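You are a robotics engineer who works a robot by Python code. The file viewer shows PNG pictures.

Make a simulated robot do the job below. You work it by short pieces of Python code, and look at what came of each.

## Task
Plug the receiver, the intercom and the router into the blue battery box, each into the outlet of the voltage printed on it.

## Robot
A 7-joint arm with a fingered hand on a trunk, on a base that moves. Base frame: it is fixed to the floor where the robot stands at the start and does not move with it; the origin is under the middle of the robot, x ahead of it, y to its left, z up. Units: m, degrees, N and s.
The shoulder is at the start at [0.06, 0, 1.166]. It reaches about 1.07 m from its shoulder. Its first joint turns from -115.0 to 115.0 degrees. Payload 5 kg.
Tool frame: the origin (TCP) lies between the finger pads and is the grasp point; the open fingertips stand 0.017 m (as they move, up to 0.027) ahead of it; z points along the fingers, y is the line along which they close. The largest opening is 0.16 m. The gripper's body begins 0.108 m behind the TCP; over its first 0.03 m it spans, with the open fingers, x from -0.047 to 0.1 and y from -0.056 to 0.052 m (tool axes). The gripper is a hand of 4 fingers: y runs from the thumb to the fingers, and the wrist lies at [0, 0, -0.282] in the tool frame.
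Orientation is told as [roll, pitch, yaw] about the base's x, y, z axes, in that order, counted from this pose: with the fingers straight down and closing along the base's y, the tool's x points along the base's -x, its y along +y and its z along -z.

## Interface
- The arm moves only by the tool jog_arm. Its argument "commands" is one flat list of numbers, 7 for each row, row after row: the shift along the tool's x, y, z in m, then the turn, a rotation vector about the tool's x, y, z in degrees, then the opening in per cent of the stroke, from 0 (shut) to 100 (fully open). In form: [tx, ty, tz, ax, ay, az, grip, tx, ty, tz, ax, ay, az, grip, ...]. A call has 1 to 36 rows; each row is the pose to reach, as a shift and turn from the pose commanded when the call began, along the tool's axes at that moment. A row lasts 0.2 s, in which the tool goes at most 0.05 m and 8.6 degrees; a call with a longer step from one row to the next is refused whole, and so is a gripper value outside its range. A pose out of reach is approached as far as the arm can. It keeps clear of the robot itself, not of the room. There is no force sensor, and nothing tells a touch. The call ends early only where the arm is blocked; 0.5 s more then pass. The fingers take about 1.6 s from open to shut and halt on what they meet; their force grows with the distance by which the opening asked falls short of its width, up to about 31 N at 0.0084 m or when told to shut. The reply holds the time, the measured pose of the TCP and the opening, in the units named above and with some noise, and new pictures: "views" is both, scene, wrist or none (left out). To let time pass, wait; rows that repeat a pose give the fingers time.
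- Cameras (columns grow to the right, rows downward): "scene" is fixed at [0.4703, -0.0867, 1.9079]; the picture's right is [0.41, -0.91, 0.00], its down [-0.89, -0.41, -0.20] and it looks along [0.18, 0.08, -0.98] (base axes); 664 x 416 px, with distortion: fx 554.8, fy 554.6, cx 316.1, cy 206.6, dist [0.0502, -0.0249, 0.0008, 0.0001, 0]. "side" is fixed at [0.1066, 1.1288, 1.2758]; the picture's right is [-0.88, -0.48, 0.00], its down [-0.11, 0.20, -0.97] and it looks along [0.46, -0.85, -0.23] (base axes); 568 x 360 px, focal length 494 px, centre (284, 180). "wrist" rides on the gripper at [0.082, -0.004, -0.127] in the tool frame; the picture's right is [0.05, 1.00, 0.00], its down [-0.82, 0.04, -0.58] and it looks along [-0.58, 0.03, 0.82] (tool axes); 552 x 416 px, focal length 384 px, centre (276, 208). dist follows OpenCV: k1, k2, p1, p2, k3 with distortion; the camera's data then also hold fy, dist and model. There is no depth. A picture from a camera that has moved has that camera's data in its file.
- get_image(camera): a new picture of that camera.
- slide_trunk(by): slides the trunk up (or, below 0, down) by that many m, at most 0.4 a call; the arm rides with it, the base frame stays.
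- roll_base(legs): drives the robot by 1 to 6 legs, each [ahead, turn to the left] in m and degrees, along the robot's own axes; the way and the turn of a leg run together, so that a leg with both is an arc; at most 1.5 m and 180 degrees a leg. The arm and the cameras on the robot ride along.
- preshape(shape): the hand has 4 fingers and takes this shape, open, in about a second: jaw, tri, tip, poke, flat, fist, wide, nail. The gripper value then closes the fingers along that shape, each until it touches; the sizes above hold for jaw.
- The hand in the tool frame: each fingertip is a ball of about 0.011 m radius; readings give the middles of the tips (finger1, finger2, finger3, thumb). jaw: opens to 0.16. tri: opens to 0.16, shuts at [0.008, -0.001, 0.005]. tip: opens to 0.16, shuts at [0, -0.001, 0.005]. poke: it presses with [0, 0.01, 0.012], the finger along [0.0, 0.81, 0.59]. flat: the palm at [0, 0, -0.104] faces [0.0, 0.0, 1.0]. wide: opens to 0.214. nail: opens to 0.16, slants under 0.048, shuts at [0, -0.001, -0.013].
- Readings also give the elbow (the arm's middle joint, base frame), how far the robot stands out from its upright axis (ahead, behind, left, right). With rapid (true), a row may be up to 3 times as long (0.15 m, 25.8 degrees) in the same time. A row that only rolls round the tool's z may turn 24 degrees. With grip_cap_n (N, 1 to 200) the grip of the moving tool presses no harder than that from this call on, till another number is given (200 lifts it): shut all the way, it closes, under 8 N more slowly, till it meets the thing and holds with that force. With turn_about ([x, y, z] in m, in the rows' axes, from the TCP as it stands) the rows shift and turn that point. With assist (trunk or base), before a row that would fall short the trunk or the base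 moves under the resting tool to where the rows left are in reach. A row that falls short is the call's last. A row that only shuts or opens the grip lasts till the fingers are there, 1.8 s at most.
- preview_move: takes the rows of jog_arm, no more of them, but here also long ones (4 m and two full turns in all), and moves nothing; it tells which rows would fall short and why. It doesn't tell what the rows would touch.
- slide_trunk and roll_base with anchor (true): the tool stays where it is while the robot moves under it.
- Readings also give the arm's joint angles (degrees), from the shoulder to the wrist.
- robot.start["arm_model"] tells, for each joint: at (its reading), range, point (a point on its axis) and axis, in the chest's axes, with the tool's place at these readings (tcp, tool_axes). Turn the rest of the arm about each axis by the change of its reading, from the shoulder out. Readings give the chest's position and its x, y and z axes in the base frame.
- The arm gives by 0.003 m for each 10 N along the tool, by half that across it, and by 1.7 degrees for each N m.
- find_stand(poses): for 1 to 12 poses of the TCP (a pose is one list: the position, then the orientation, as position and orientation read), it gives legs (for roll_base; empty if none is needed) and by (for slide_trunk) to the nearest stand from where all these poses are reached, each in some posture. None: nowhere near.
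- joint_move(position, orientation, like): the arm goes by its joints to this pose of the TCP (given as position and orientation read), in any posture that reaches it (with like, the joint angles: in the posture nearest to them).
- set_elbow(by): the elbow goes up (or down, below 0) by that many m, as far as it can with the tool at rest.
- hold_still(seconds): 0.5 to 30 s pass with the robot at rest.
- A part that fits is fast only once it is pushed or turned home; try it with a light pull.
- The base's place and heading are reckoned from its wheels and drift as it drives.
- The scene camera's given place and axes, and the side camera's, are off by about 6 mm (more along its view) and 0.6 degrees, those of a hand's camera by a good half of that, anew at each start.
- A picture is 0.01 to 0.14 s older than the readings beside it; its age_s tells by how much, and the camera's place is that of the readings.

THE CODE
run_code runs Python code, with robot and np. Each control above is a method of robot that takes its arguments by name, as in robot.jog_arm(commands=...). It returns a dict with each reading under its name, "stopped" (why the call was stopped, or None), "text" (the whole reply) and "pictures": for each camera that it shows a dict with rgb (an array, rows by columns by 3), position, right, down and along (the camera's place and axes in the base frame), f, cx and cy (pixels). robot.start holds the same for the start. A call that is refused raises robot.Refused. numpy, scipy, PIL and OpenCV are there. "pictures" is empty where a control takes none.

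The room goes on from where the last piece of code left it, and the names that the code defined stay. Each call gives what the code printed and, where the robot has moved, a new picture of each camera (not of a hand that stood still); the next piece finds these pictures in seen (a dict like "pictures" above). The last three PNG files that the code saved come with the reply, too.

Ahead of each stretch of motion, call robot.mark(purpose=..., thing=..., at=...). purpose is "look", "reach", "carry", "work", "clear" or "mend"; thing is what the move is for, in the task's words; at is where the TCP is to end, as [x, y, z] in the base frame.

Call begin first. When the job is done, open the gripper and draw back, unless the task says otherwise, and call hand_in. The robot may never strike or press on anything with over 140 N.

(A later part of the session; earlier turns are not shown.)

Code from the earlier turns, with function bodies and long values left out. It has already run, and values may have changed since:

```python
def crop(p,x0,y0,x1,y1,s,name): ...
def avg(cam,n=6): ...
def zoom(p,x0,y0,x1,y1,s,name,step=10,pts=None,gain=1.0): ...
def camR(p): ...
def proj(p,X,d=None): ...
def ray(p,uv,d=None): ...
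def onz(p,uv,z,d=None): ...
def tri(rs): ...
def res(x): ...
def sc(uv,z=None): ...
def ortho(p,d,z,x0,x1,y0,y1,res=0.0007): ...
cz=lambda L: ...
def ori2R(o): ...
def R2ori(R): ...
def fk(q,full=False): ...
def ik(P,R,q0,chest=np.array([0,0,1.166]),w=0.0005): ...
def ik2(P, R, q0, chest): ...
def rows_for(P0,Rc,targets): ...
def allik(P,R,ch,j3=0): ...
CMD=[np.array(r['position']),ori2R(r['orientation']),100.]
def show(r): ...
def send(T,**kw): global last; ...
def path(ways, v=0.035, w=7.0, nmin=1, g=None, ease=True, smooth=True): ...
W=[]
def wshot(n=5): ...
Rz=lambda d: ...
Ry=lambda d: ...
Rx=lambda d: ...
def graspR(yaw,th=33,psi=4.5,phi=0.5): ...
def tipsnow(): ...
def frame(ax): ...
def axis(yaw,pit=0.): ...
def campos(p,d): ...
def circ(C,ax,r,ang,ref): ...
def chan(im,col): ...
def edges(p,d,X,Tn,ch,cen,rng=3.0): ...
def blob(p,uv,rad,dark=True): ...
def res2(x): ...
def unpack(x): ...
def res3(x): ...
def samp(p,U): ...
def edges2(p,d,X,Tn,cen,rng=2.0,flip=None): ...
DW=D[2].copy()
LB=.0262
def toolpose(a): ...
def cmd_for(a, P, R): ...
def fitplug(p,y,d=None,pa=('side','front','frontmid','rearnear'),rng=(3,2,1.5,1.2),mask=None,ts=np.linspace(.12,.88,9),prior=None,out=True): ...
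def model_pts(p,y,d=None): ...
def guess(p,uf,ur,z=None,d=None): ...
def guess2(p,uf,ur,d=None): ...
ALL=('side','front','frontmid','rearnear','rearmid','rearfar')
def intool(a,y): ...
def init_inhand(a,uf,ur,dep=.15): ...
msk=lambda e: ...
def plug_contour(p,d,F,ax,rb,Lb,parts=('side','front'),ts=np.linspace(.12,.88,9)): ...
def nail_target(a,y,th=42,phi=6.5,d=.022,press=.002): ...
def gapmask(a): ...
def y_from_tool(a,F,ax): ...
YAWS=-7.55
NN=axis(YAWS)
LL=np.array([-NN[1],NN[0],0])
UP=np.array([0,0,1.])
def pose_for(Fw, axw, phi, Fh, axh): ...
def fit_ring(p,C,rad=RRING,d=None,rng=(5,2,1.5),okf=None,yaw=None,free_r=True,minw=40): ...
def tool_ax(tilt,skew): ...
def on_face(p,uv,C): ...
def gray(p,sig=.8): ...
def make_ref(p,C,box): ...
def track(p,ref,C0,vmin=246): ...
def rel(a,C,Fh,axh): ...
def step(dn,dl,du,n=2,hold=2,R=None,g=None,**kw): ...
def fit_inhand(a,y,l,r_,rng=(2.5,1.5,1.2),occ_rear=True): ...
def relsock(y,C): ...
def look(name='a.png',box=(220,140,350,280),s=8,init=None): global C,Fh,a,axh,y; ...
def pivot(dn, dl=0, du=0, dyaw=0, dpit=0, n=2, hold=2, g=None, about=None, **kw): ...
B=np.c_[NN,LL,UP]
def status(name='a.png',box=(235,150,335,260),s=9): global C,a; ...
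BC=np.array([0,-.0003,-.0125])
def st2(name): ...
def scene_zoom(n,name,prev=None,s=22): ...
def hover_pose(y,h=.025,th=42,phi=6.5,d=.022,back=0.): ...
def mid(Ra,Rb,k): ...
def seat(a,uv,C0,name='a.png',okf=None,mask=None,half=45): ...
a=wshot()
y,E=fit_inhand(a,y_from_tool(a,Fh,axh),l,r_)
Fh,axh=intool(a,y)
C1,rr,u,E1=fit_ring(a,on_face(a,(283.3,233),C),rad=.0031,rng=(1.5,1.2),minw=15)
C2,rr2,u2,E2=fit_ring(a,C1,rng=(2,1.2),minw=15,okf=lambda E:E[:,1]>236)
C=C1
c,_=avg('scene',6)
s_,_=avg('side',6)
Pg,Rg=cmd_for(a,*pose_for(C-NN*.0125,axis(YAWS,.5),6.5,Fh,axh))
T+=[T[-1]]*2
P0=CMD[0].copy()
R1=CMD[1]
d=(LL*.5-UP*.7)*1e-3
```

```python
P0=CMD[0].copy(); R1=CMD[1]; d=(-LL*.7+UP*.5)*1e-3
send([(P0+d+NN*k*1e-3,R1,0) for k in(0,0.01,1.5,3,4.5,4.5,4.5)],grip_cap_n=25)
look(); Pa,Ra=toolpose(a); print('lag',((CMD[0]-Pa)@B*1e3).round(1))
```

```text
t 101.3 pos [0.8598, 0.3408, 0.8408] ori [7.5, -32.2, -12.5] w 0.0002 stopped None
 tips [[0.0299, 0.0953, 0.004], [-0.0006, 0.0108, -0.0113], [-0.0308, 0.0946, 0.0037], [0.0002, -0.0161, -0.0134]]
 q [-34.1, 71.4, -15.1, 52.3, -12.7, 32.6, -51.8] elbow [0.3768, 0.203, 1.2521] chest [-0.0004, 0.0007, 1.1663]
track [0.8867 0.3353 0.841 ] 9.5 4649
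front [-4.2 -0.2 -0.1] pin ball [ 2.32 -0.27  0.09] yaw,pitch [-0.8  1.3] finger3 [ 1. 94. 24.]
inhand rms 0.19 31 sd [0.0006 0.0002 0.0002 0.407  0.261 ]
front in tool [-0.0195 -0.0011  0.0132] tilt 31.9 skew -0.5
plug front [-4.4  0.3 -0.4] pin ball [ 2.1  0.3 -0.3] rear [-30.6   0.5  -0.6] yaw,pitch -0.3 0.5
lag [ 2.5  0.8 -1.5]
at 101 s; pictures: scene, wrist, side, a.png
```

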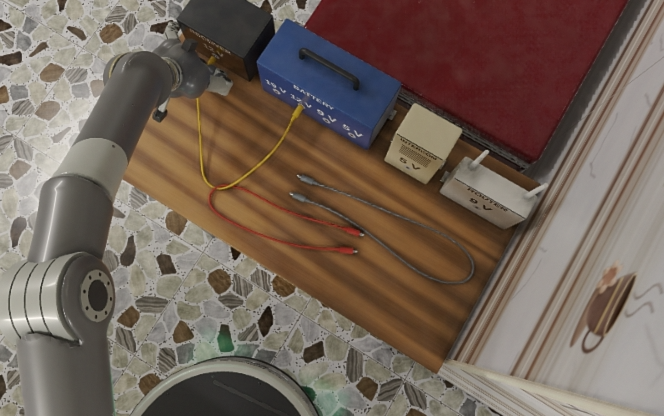

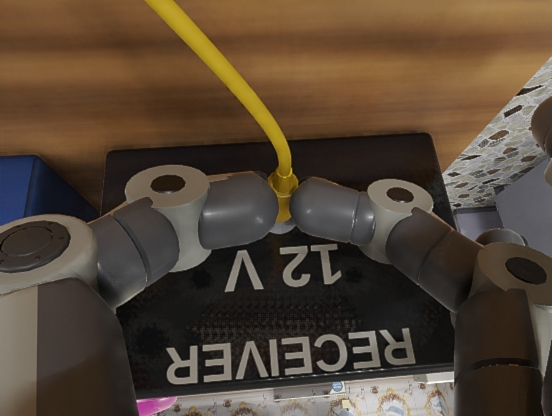

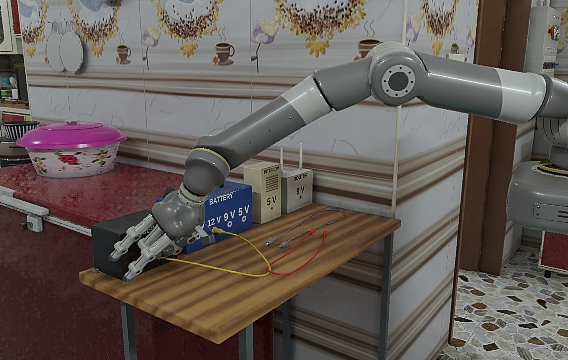

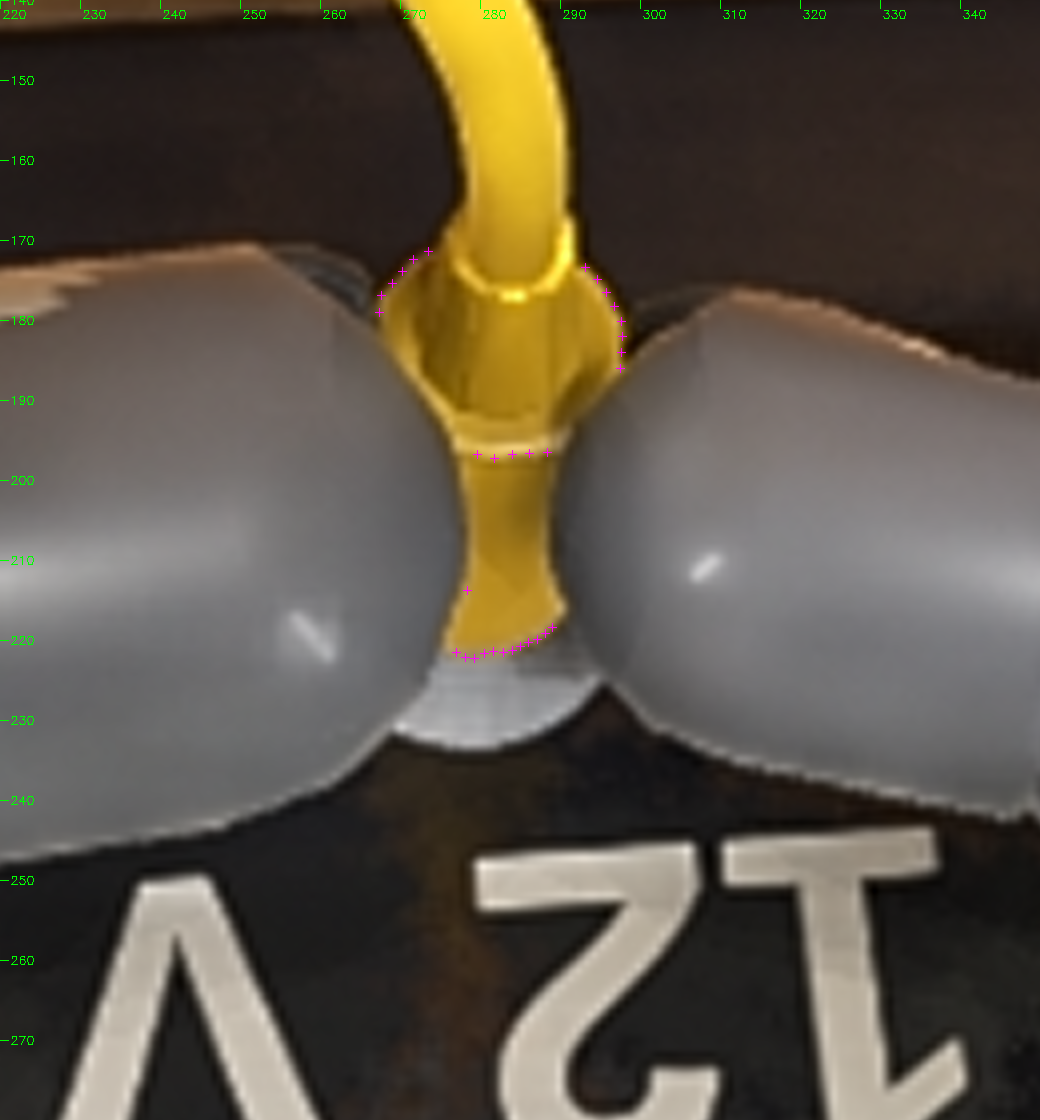

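```python
step(4.0,-.2,-.3,n=3,hold=2)
look(); Pa,Ra=toolpose(a); print('lag',((CMD[0]-Pa)@B*1e3).round(1))
c,_=avg('scene',6); zoom(c,150,10,240,90,11,'b.png',gain=1.5);
```

```text
t 102.6 pos [0.8637, 0.3397, 0.839] ori [7.4, -32.2, -12.4] w 0.0 stopped None
 tips [[0.0299, 0.0953, 0.004], [-0.0004, 0.0101, -0.0109], [-0.0308, 0.0946, 0.0037], [0.0002, -0.0161, -0.0134]]
 q [-33.8, 72.1, -14.9, 51.0, -12.9, 33.2, -52.3] elbow [0.3825, 0.2032, 1.2478] chest [-0.0002, 0.0007, 1.1663]
track [0.8873 0.3348 0.8405] 11.7 4481
front [-0.1  0.5 -0.9] pin ball [ 6.41  0.48 -0.79] yaw,pitch [-0.2  0.6] finger3 [ 5. 94. 24.]
inhand rms 0.48 36 sd [0.0008 0.0003 0.0003 0.7004 0.2915]
front in tool [-0.015  -0.0001  0.0093] tilt 31.5 skew -4.4
plug front [-6.   1.5  0.1] pin ball [0.5 1.9 0.3] rear [-32.2  -0.2  -0.5] yaw,pitch 3.7 1.4
lag [ 1.6  1.  -0.7]
at 103 s; pictures: scene, wrist, side, a.png, b.png
```

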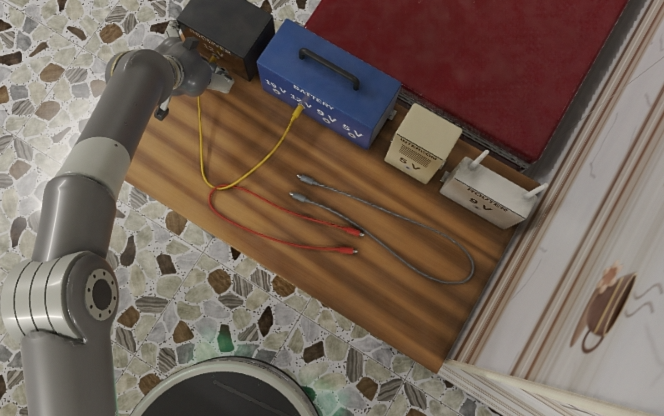

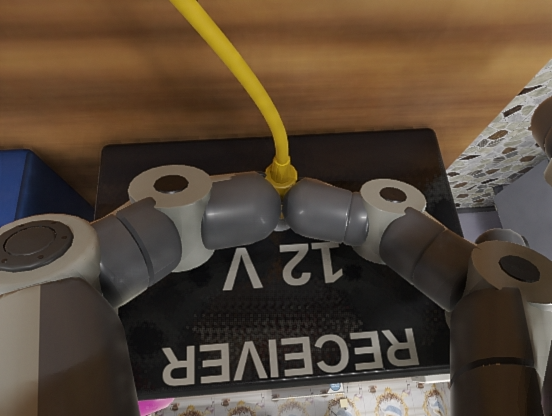

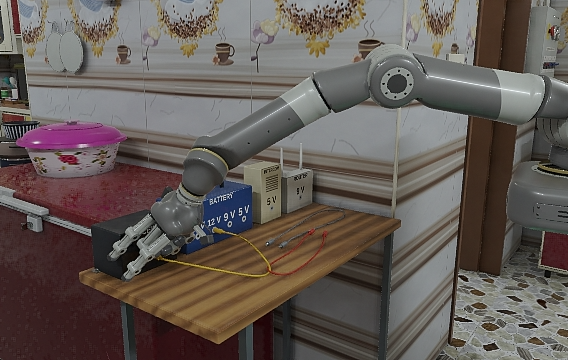

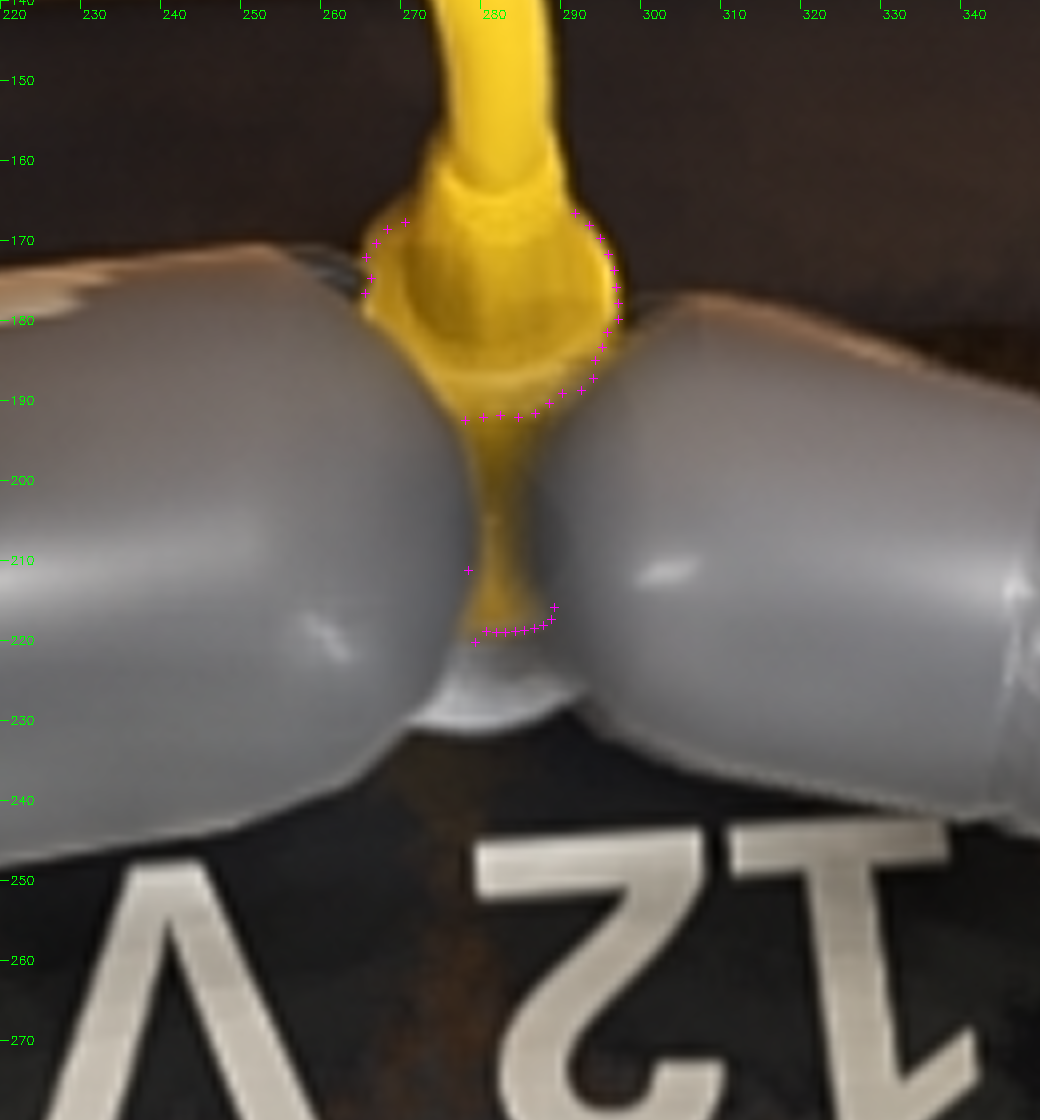

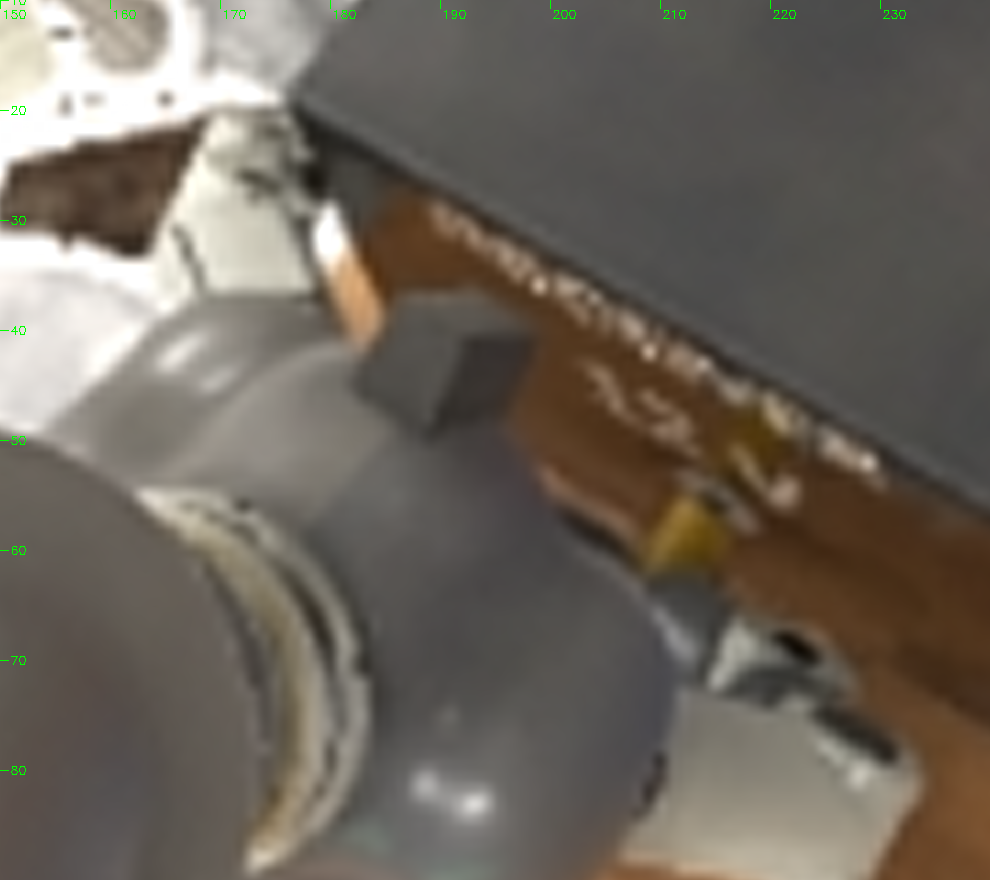

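```python
def sleeve_pose(C,proud=.004,th=38,psi=6,phi=7,dz=-.0023,dl=0.):
    R=graspR(YAWS,th,psi,phi); pt=C-NN*(proud+LB+.0092)+UP*dz+LL*dl
    return pt-R@BC,R
Pa,Ra=toolpose(a); print('pads now',((Pa+Ra@BC-C)@B*1e3).round(1))
P1=CMD[0]-NN*.0015; R1=CMD[1]
Pg,Rg=sleeve_pose(C); Rg=Rg@Ra.T@CMD[1]; Pg=Pg+LL*.0005
T=[(P1,R1,0),(P1,R1,11)]+[(P1+(Pg-P1)*k,mid(R1,Rg,k),11) for k in(.3,.7,1,1,1)]
send(T)
st2('a.png')
y,E=fitplug(a,np.r_[C-NN*.004,YAWS,2],pa=ALL,mask=lambda e:260<e[0]<312); relsock(y,C); zoom(a,235,170,335,280,9,'a.png',gain=1.5,pts=E);
```

```text
pads now [-30.3   0.4  10.4]
t 105.6 pos [0.8569, 0.3418, 0.8291] ori [8.7, -38.3, -7.2] w 0.0179 stopped None
 tips [[0.0296, 0.1244, -0.0152], [-0.0003, 0.0194, -0.0123], [-0.0298, 0.1236, -0.0143], [0.0004, -0.0212, -0.0136]]
 q [-36.1, 69.3, -16.7, 62.5, -11.9, 15.7, -47.6] elbow [0.3719, 0.2112, 1.2669] chest [0.0002, 0.0006, 1.1663]
track 5.2 nails rel socket [-28.8   0.8  -9.3] finger3 [-29. 122.  33.] cmd-ori [-0.2  0.  -0. ]
pads rel socket [-38.9  -0.3  -1.4]
plug [ 0.882   0.3344  0.8402 -7.019   4.128 ] rms px 0.46 sd [0.0008 0.0001 0.0002 0.1856 0.2102]
plug front [-5.9 -0.4 -0.1] pin ball [ 0.6 -0.3  0.4] rear [-32.1  -0.6  -2. ] yaw,pitch 0.5 4.1
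at 106 s; pictures: scene, wrist, side, a.png
```

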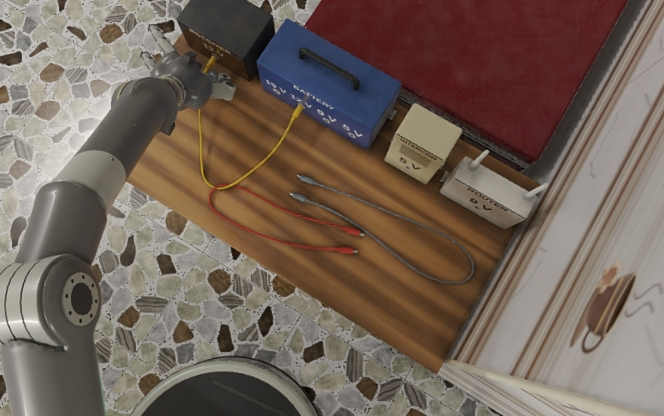

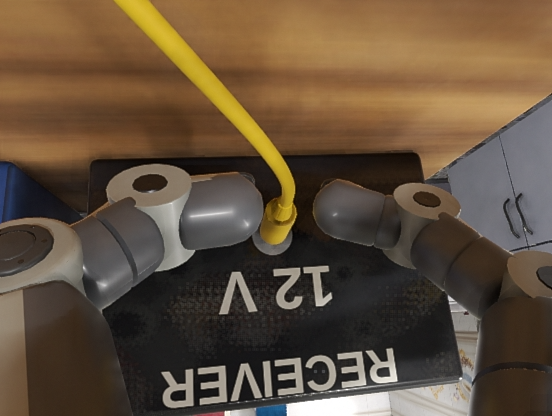

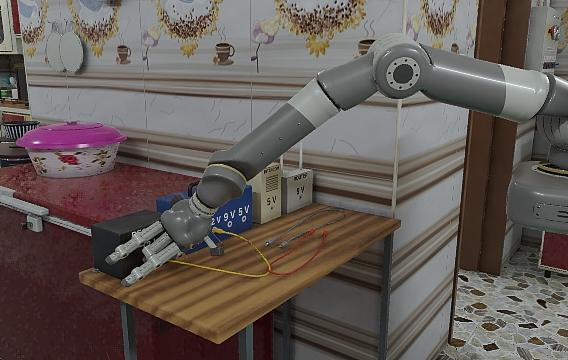

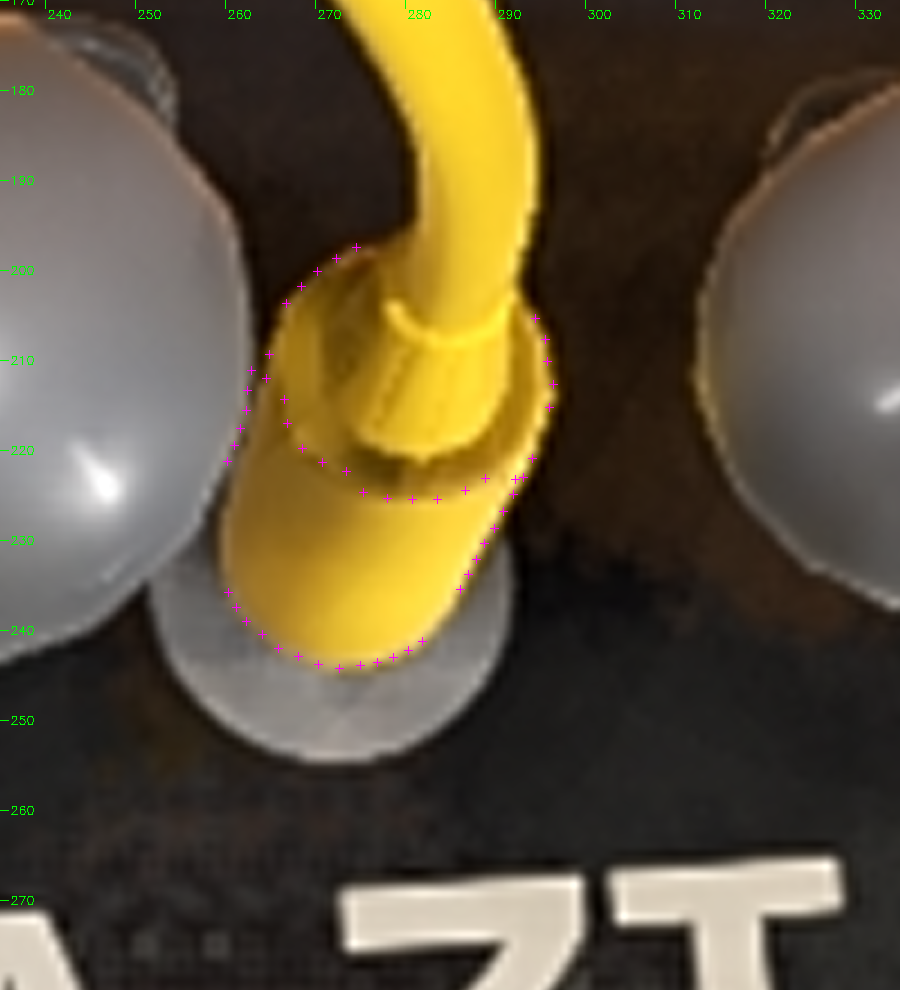

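```python
P1=CMD[0]-NN*.0013-UP*.0008-LL*.0003; R1=CMD[1]
T=[(P1,R1,11),(P1,R1,0),(P1+NN*.0015+UP*.0008,R1,0),(P1+NN*.003+UP*.0012,R1,0),(P1+NN*.003+UP*.0012,R1,0),(P1+NN*.003+UP*.0012,R1,0)]
send(T,grip_cap_n=18)
st2('a.png'); Pa,Ra=toolpose(a); print('lag',((CMD[0]-Pa)@B*1e3).round(1))
```

```text
t 108.1 pos [0.856, 0.3395, 0.8279] ori [8.7, -38.2, -7.3] w 0.0002 stopped None
 tips [[0.0296, 0.0984, 0.0031], [0.0, 0.0091, -0.0119], [-0.0301, 0.0995, 0.0024], [-0.0001, -0.0138, -0.0143]]
 q [-36.0, 69.5, -16.6, 62.4, -11.9, 16.0, -47.6] elbow [0.372, 0.2128, 1.2648] chest [-0.0001, 0.0007, 1.1663]
track 6.2 nails rel socket [-28.9  -0.2 -10.8] finger3 [-16. 100.  16.] cmd-ori [-0.4  0.2 -0.1]
pads rel socket [-39.   -1.2  -2.9]
lag [1.6 2.3 0.7]
at 108 s; pictures: scene, wrist, side, a.png
```

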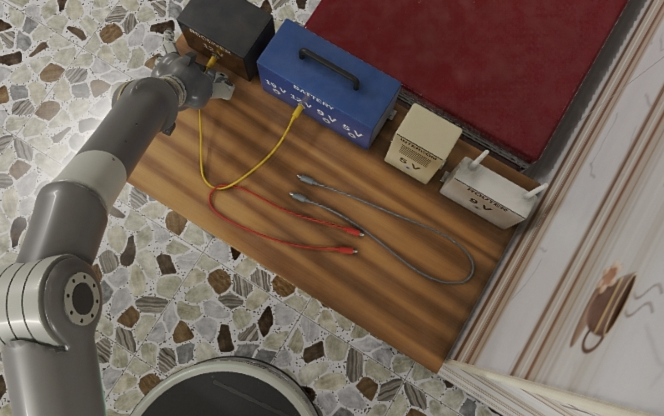

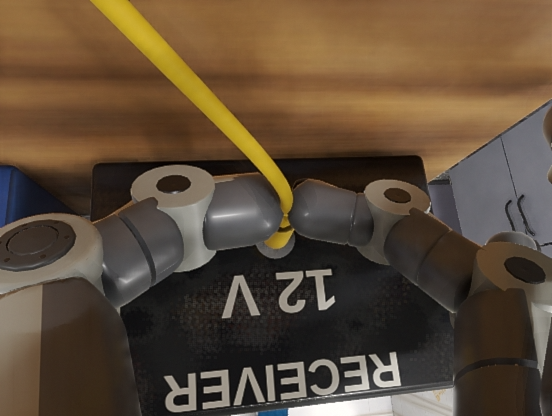

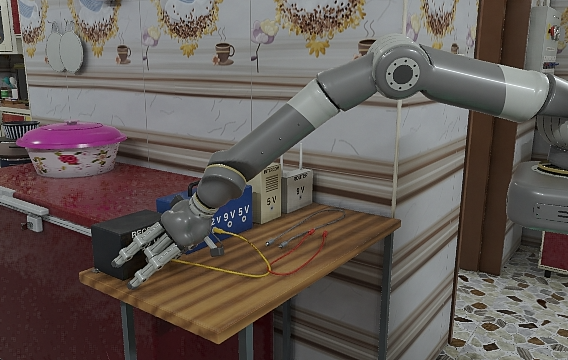

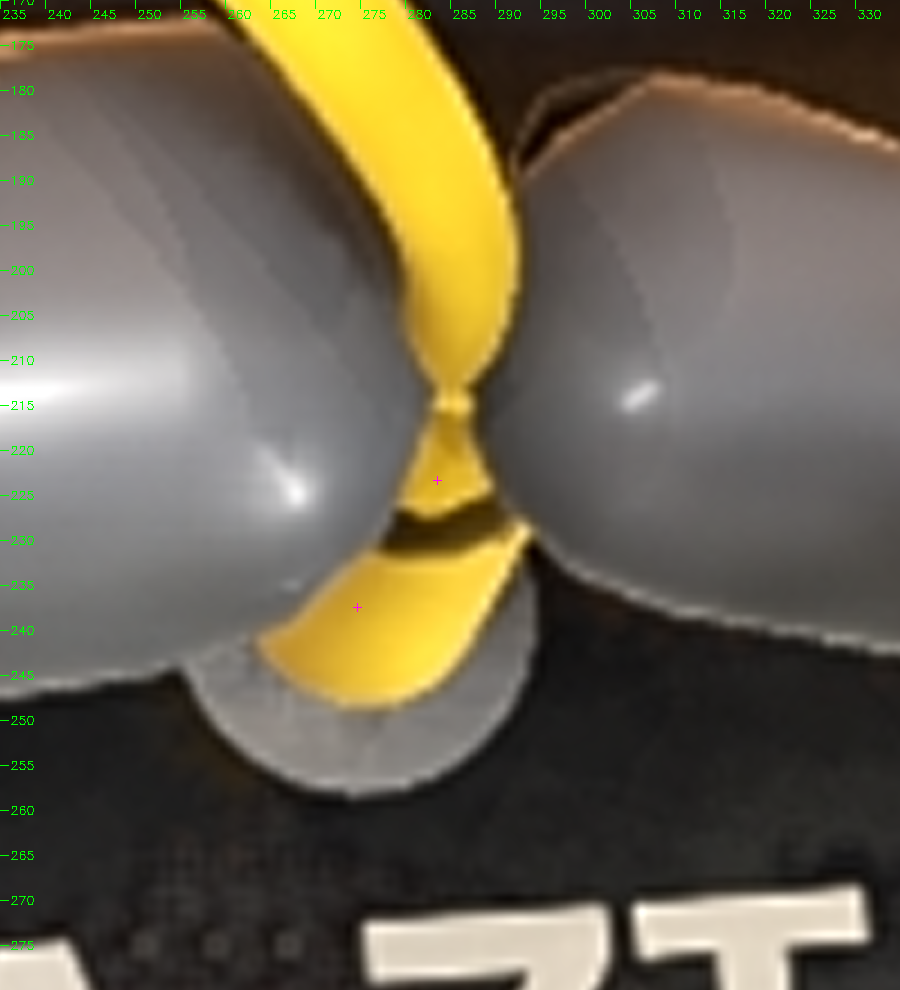

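```python
step(6.5,-.6,0,n=4,hold=2)
st2('a.png'); Pa,Ra=toolpose(a); print('lag',((CMD[0]-Pa)@B*1e3).round(1))
```

```text
t 109.4 pos [0.8593, 0.3402, 0.8279] ori [8.7, -38.2, -7.3] w 0.0007 stopped None
 tips [[0.0296, 0.0975, 0.0046], [0.0004, 0.01, -0.0124], [-0.0298, 0.0953, 0.0056], [-0.0001, -0.0138, -0.0143]]
 q [-35.4, 70.1, -16.2, 61.0, -12.2, 16.8, -48.2] elbow [0.3721, 0.2088, 1.2619] chest [0.0001, -0.0007, 1.1667]
track 6.3 nails rel socket [-24.5  -0.3 -11. ] finger3 [-9. 96. 13.] cmd-ori [-0.4  0.3 -0.1]
pads rel socket [-34.5  -1.4  -3.1]
lag [3.6 0.4 1.6]
at 109 s; pictures: scene, wrist, side, a.png
```

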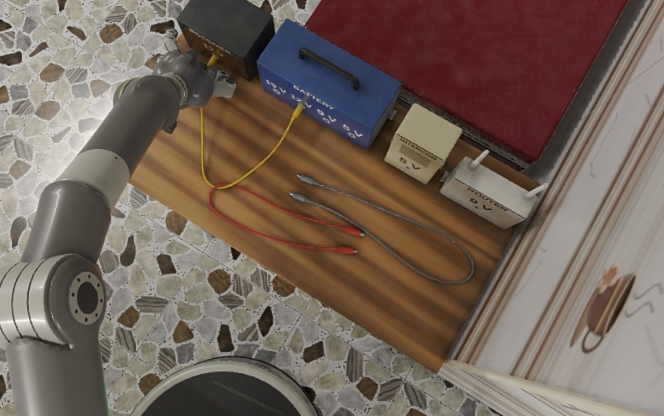

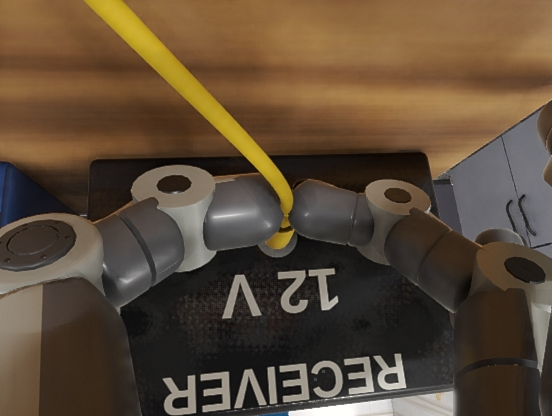

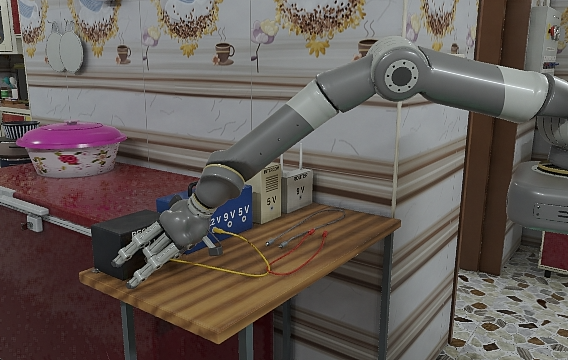

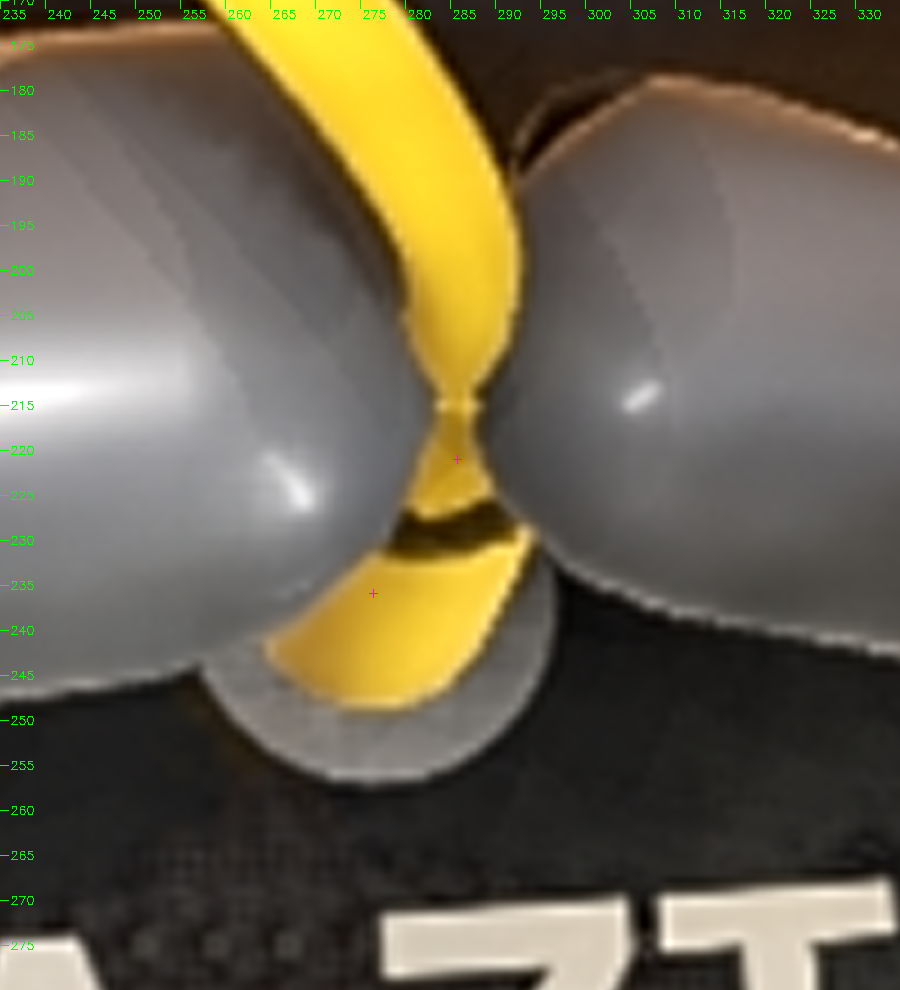

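```python
def conc(a,C,name='a.png',vmin=236,umin=262,umax=296):
    Cn,rr,u,E=fit_ring(a,C,rng=(2,1.5,1.2),minw=10,okf=lambda E:(E[:,1]>vmin+6)); 
    Cf,rf,uf,E2=fit_ring(a,Cn,rad=.0058,rng=(2,1.5,1.2),minw=15,free_r=False,okf=lambda E:(E[:,1]>u[1]+5))
    cam=campos(a,DW); v=(Cn-cam)@B
    print('ring',Cn,round(rr,5),u,len(E),'front circle offset mm',((Cf-Cn)@B*1e3).round(2),len(E2),'view slope l,u',(v[1:]/v[0]).round(3))
    zoom(a,u[0]-30,u[1]-30,u[0]+30,u[1]+30,15,name,gain=1.5,step=5,pts=np.vstack([E,E2]))
conc(a,C)
for k in (-2,-3): 
    print(k); conc(W[k],C,'b.png')
```

```text
ring [0.8871 0.3354 0.8403] 0.00917 [276.206  236.2516] 18 front circle offset mm [ 0.    0.   -0.19] 14 view slope l,u [ 0.155 -0.209]
-2
ring [0.8869 0.3339 0.841 ] 0.0092 [274.4433 237.86  ] 20 front circle offset mm [ 0.    0.48 -0.91] 14 view slope l,u [ 0.149 -0.204]
-3
ring [0.8869 0.3339 0.8407] 0.00911 [271.8426 234.4788] 18 front circle offset mm [ 0.    0.7  -1.32] 13 view slope l,u [ 0.147 -0.21 ]
at 109 s; pictures: a.png, b.png
```

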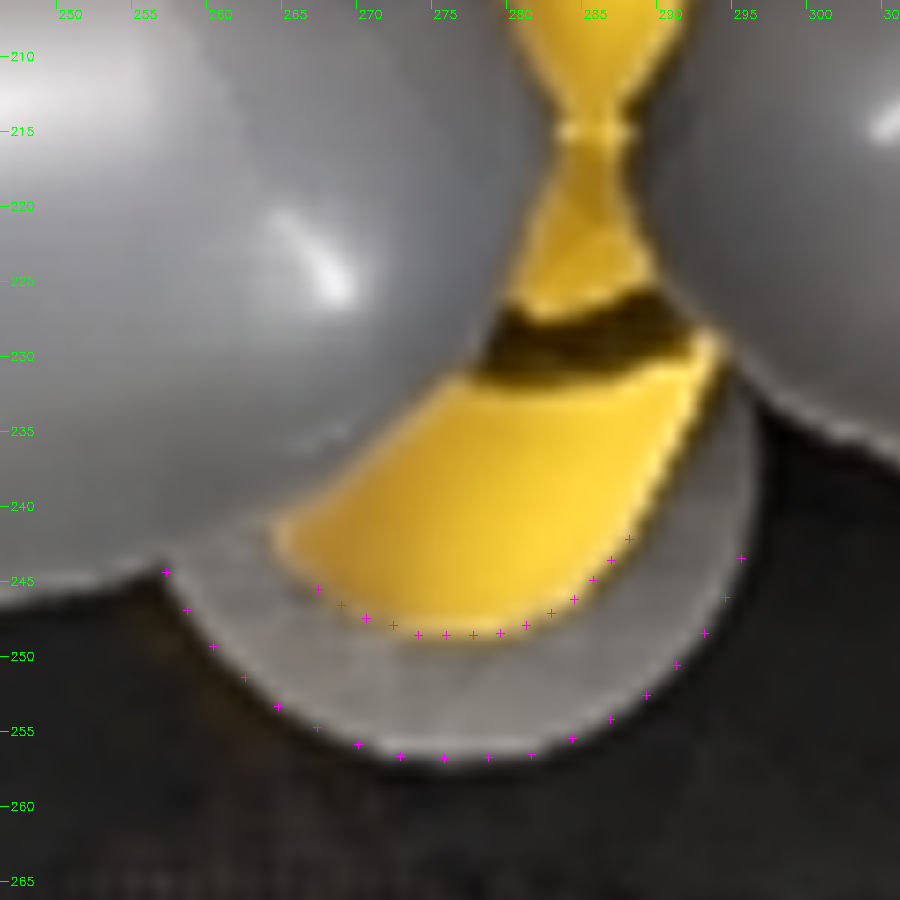

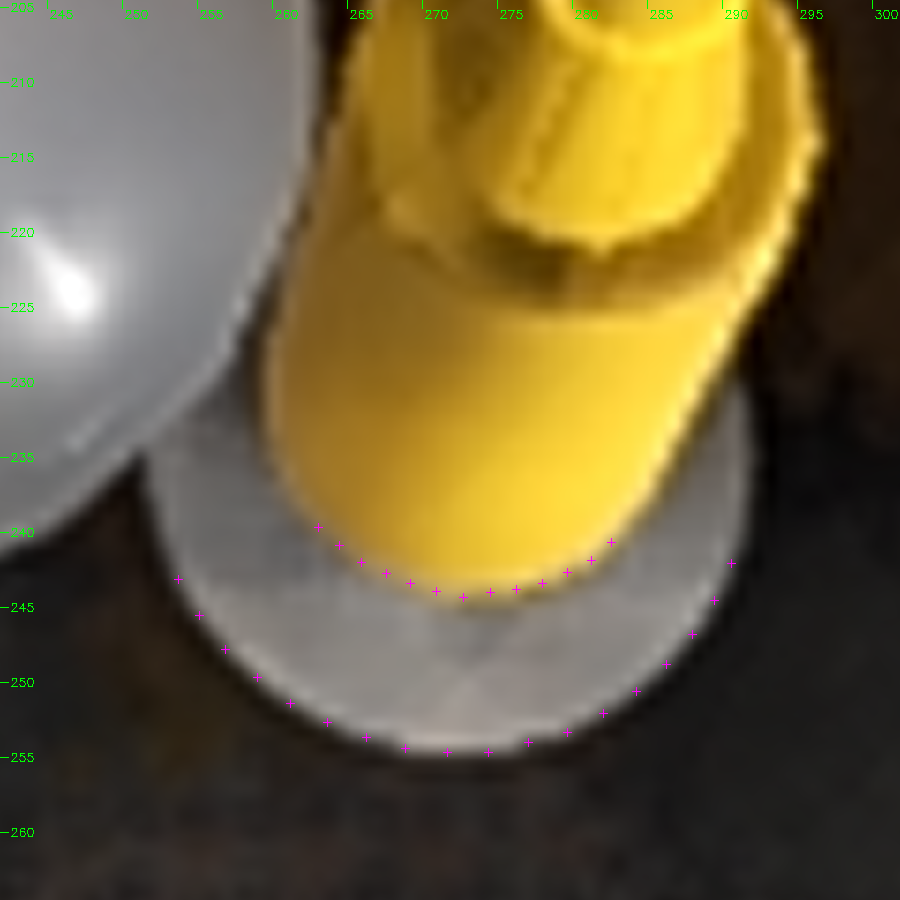

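```python
robot.mark(purpose='work',thing="yellow plug in the receiver: light pull check",at=[float(v) for v in CMD[0]-NN*.005])
step(-5.2,0,-.8,n=2,hold=2)
st2('b.png'); Pa,Ra=toolpose(a); print('lag',((CMD[0]-Pa)@B*1e3).round(1)); conc(a,C)
```

```text
t 110.7 pos [0.8608, 0.3401, 0.8289] ori [8.7, -38.3, -7.2] w 0.0005 stopped None
 tips [[0.0301, 0.0945, 0.0045], [0.0004, 0.01, -0.0124], [-0.0292, 0.0938, 0.0051], [-0.0001, -0.0138, -0.0143]]
 q [-35.6, 69.7, -16.3, 61.7, -12.1, 16.2, -48.0] elbow [0.3692, 0.2103, 1.2637] chest [0.0005, -0.0001, 1.1665]
track 6.1 nails rel socket [-25.3  -0.3  -9.9] finger3 [-11.  94.  14.] cmd-ori [-0.2  0.2 -0.2]
pads rel socket [-35.4  -1.4  -1.9]
lag [-1.1  1.3 -1.1]
ring [0.8873 0.3345 0.8411] 0.00913 [275.7893 234.2027] 17 front circle offset mm [ 0.    0.02 -0.16] 14 view slope l,u [ 0.155 -0.214]
at 111 s; pictures: scene, wrist, side, b.png, a.png
```

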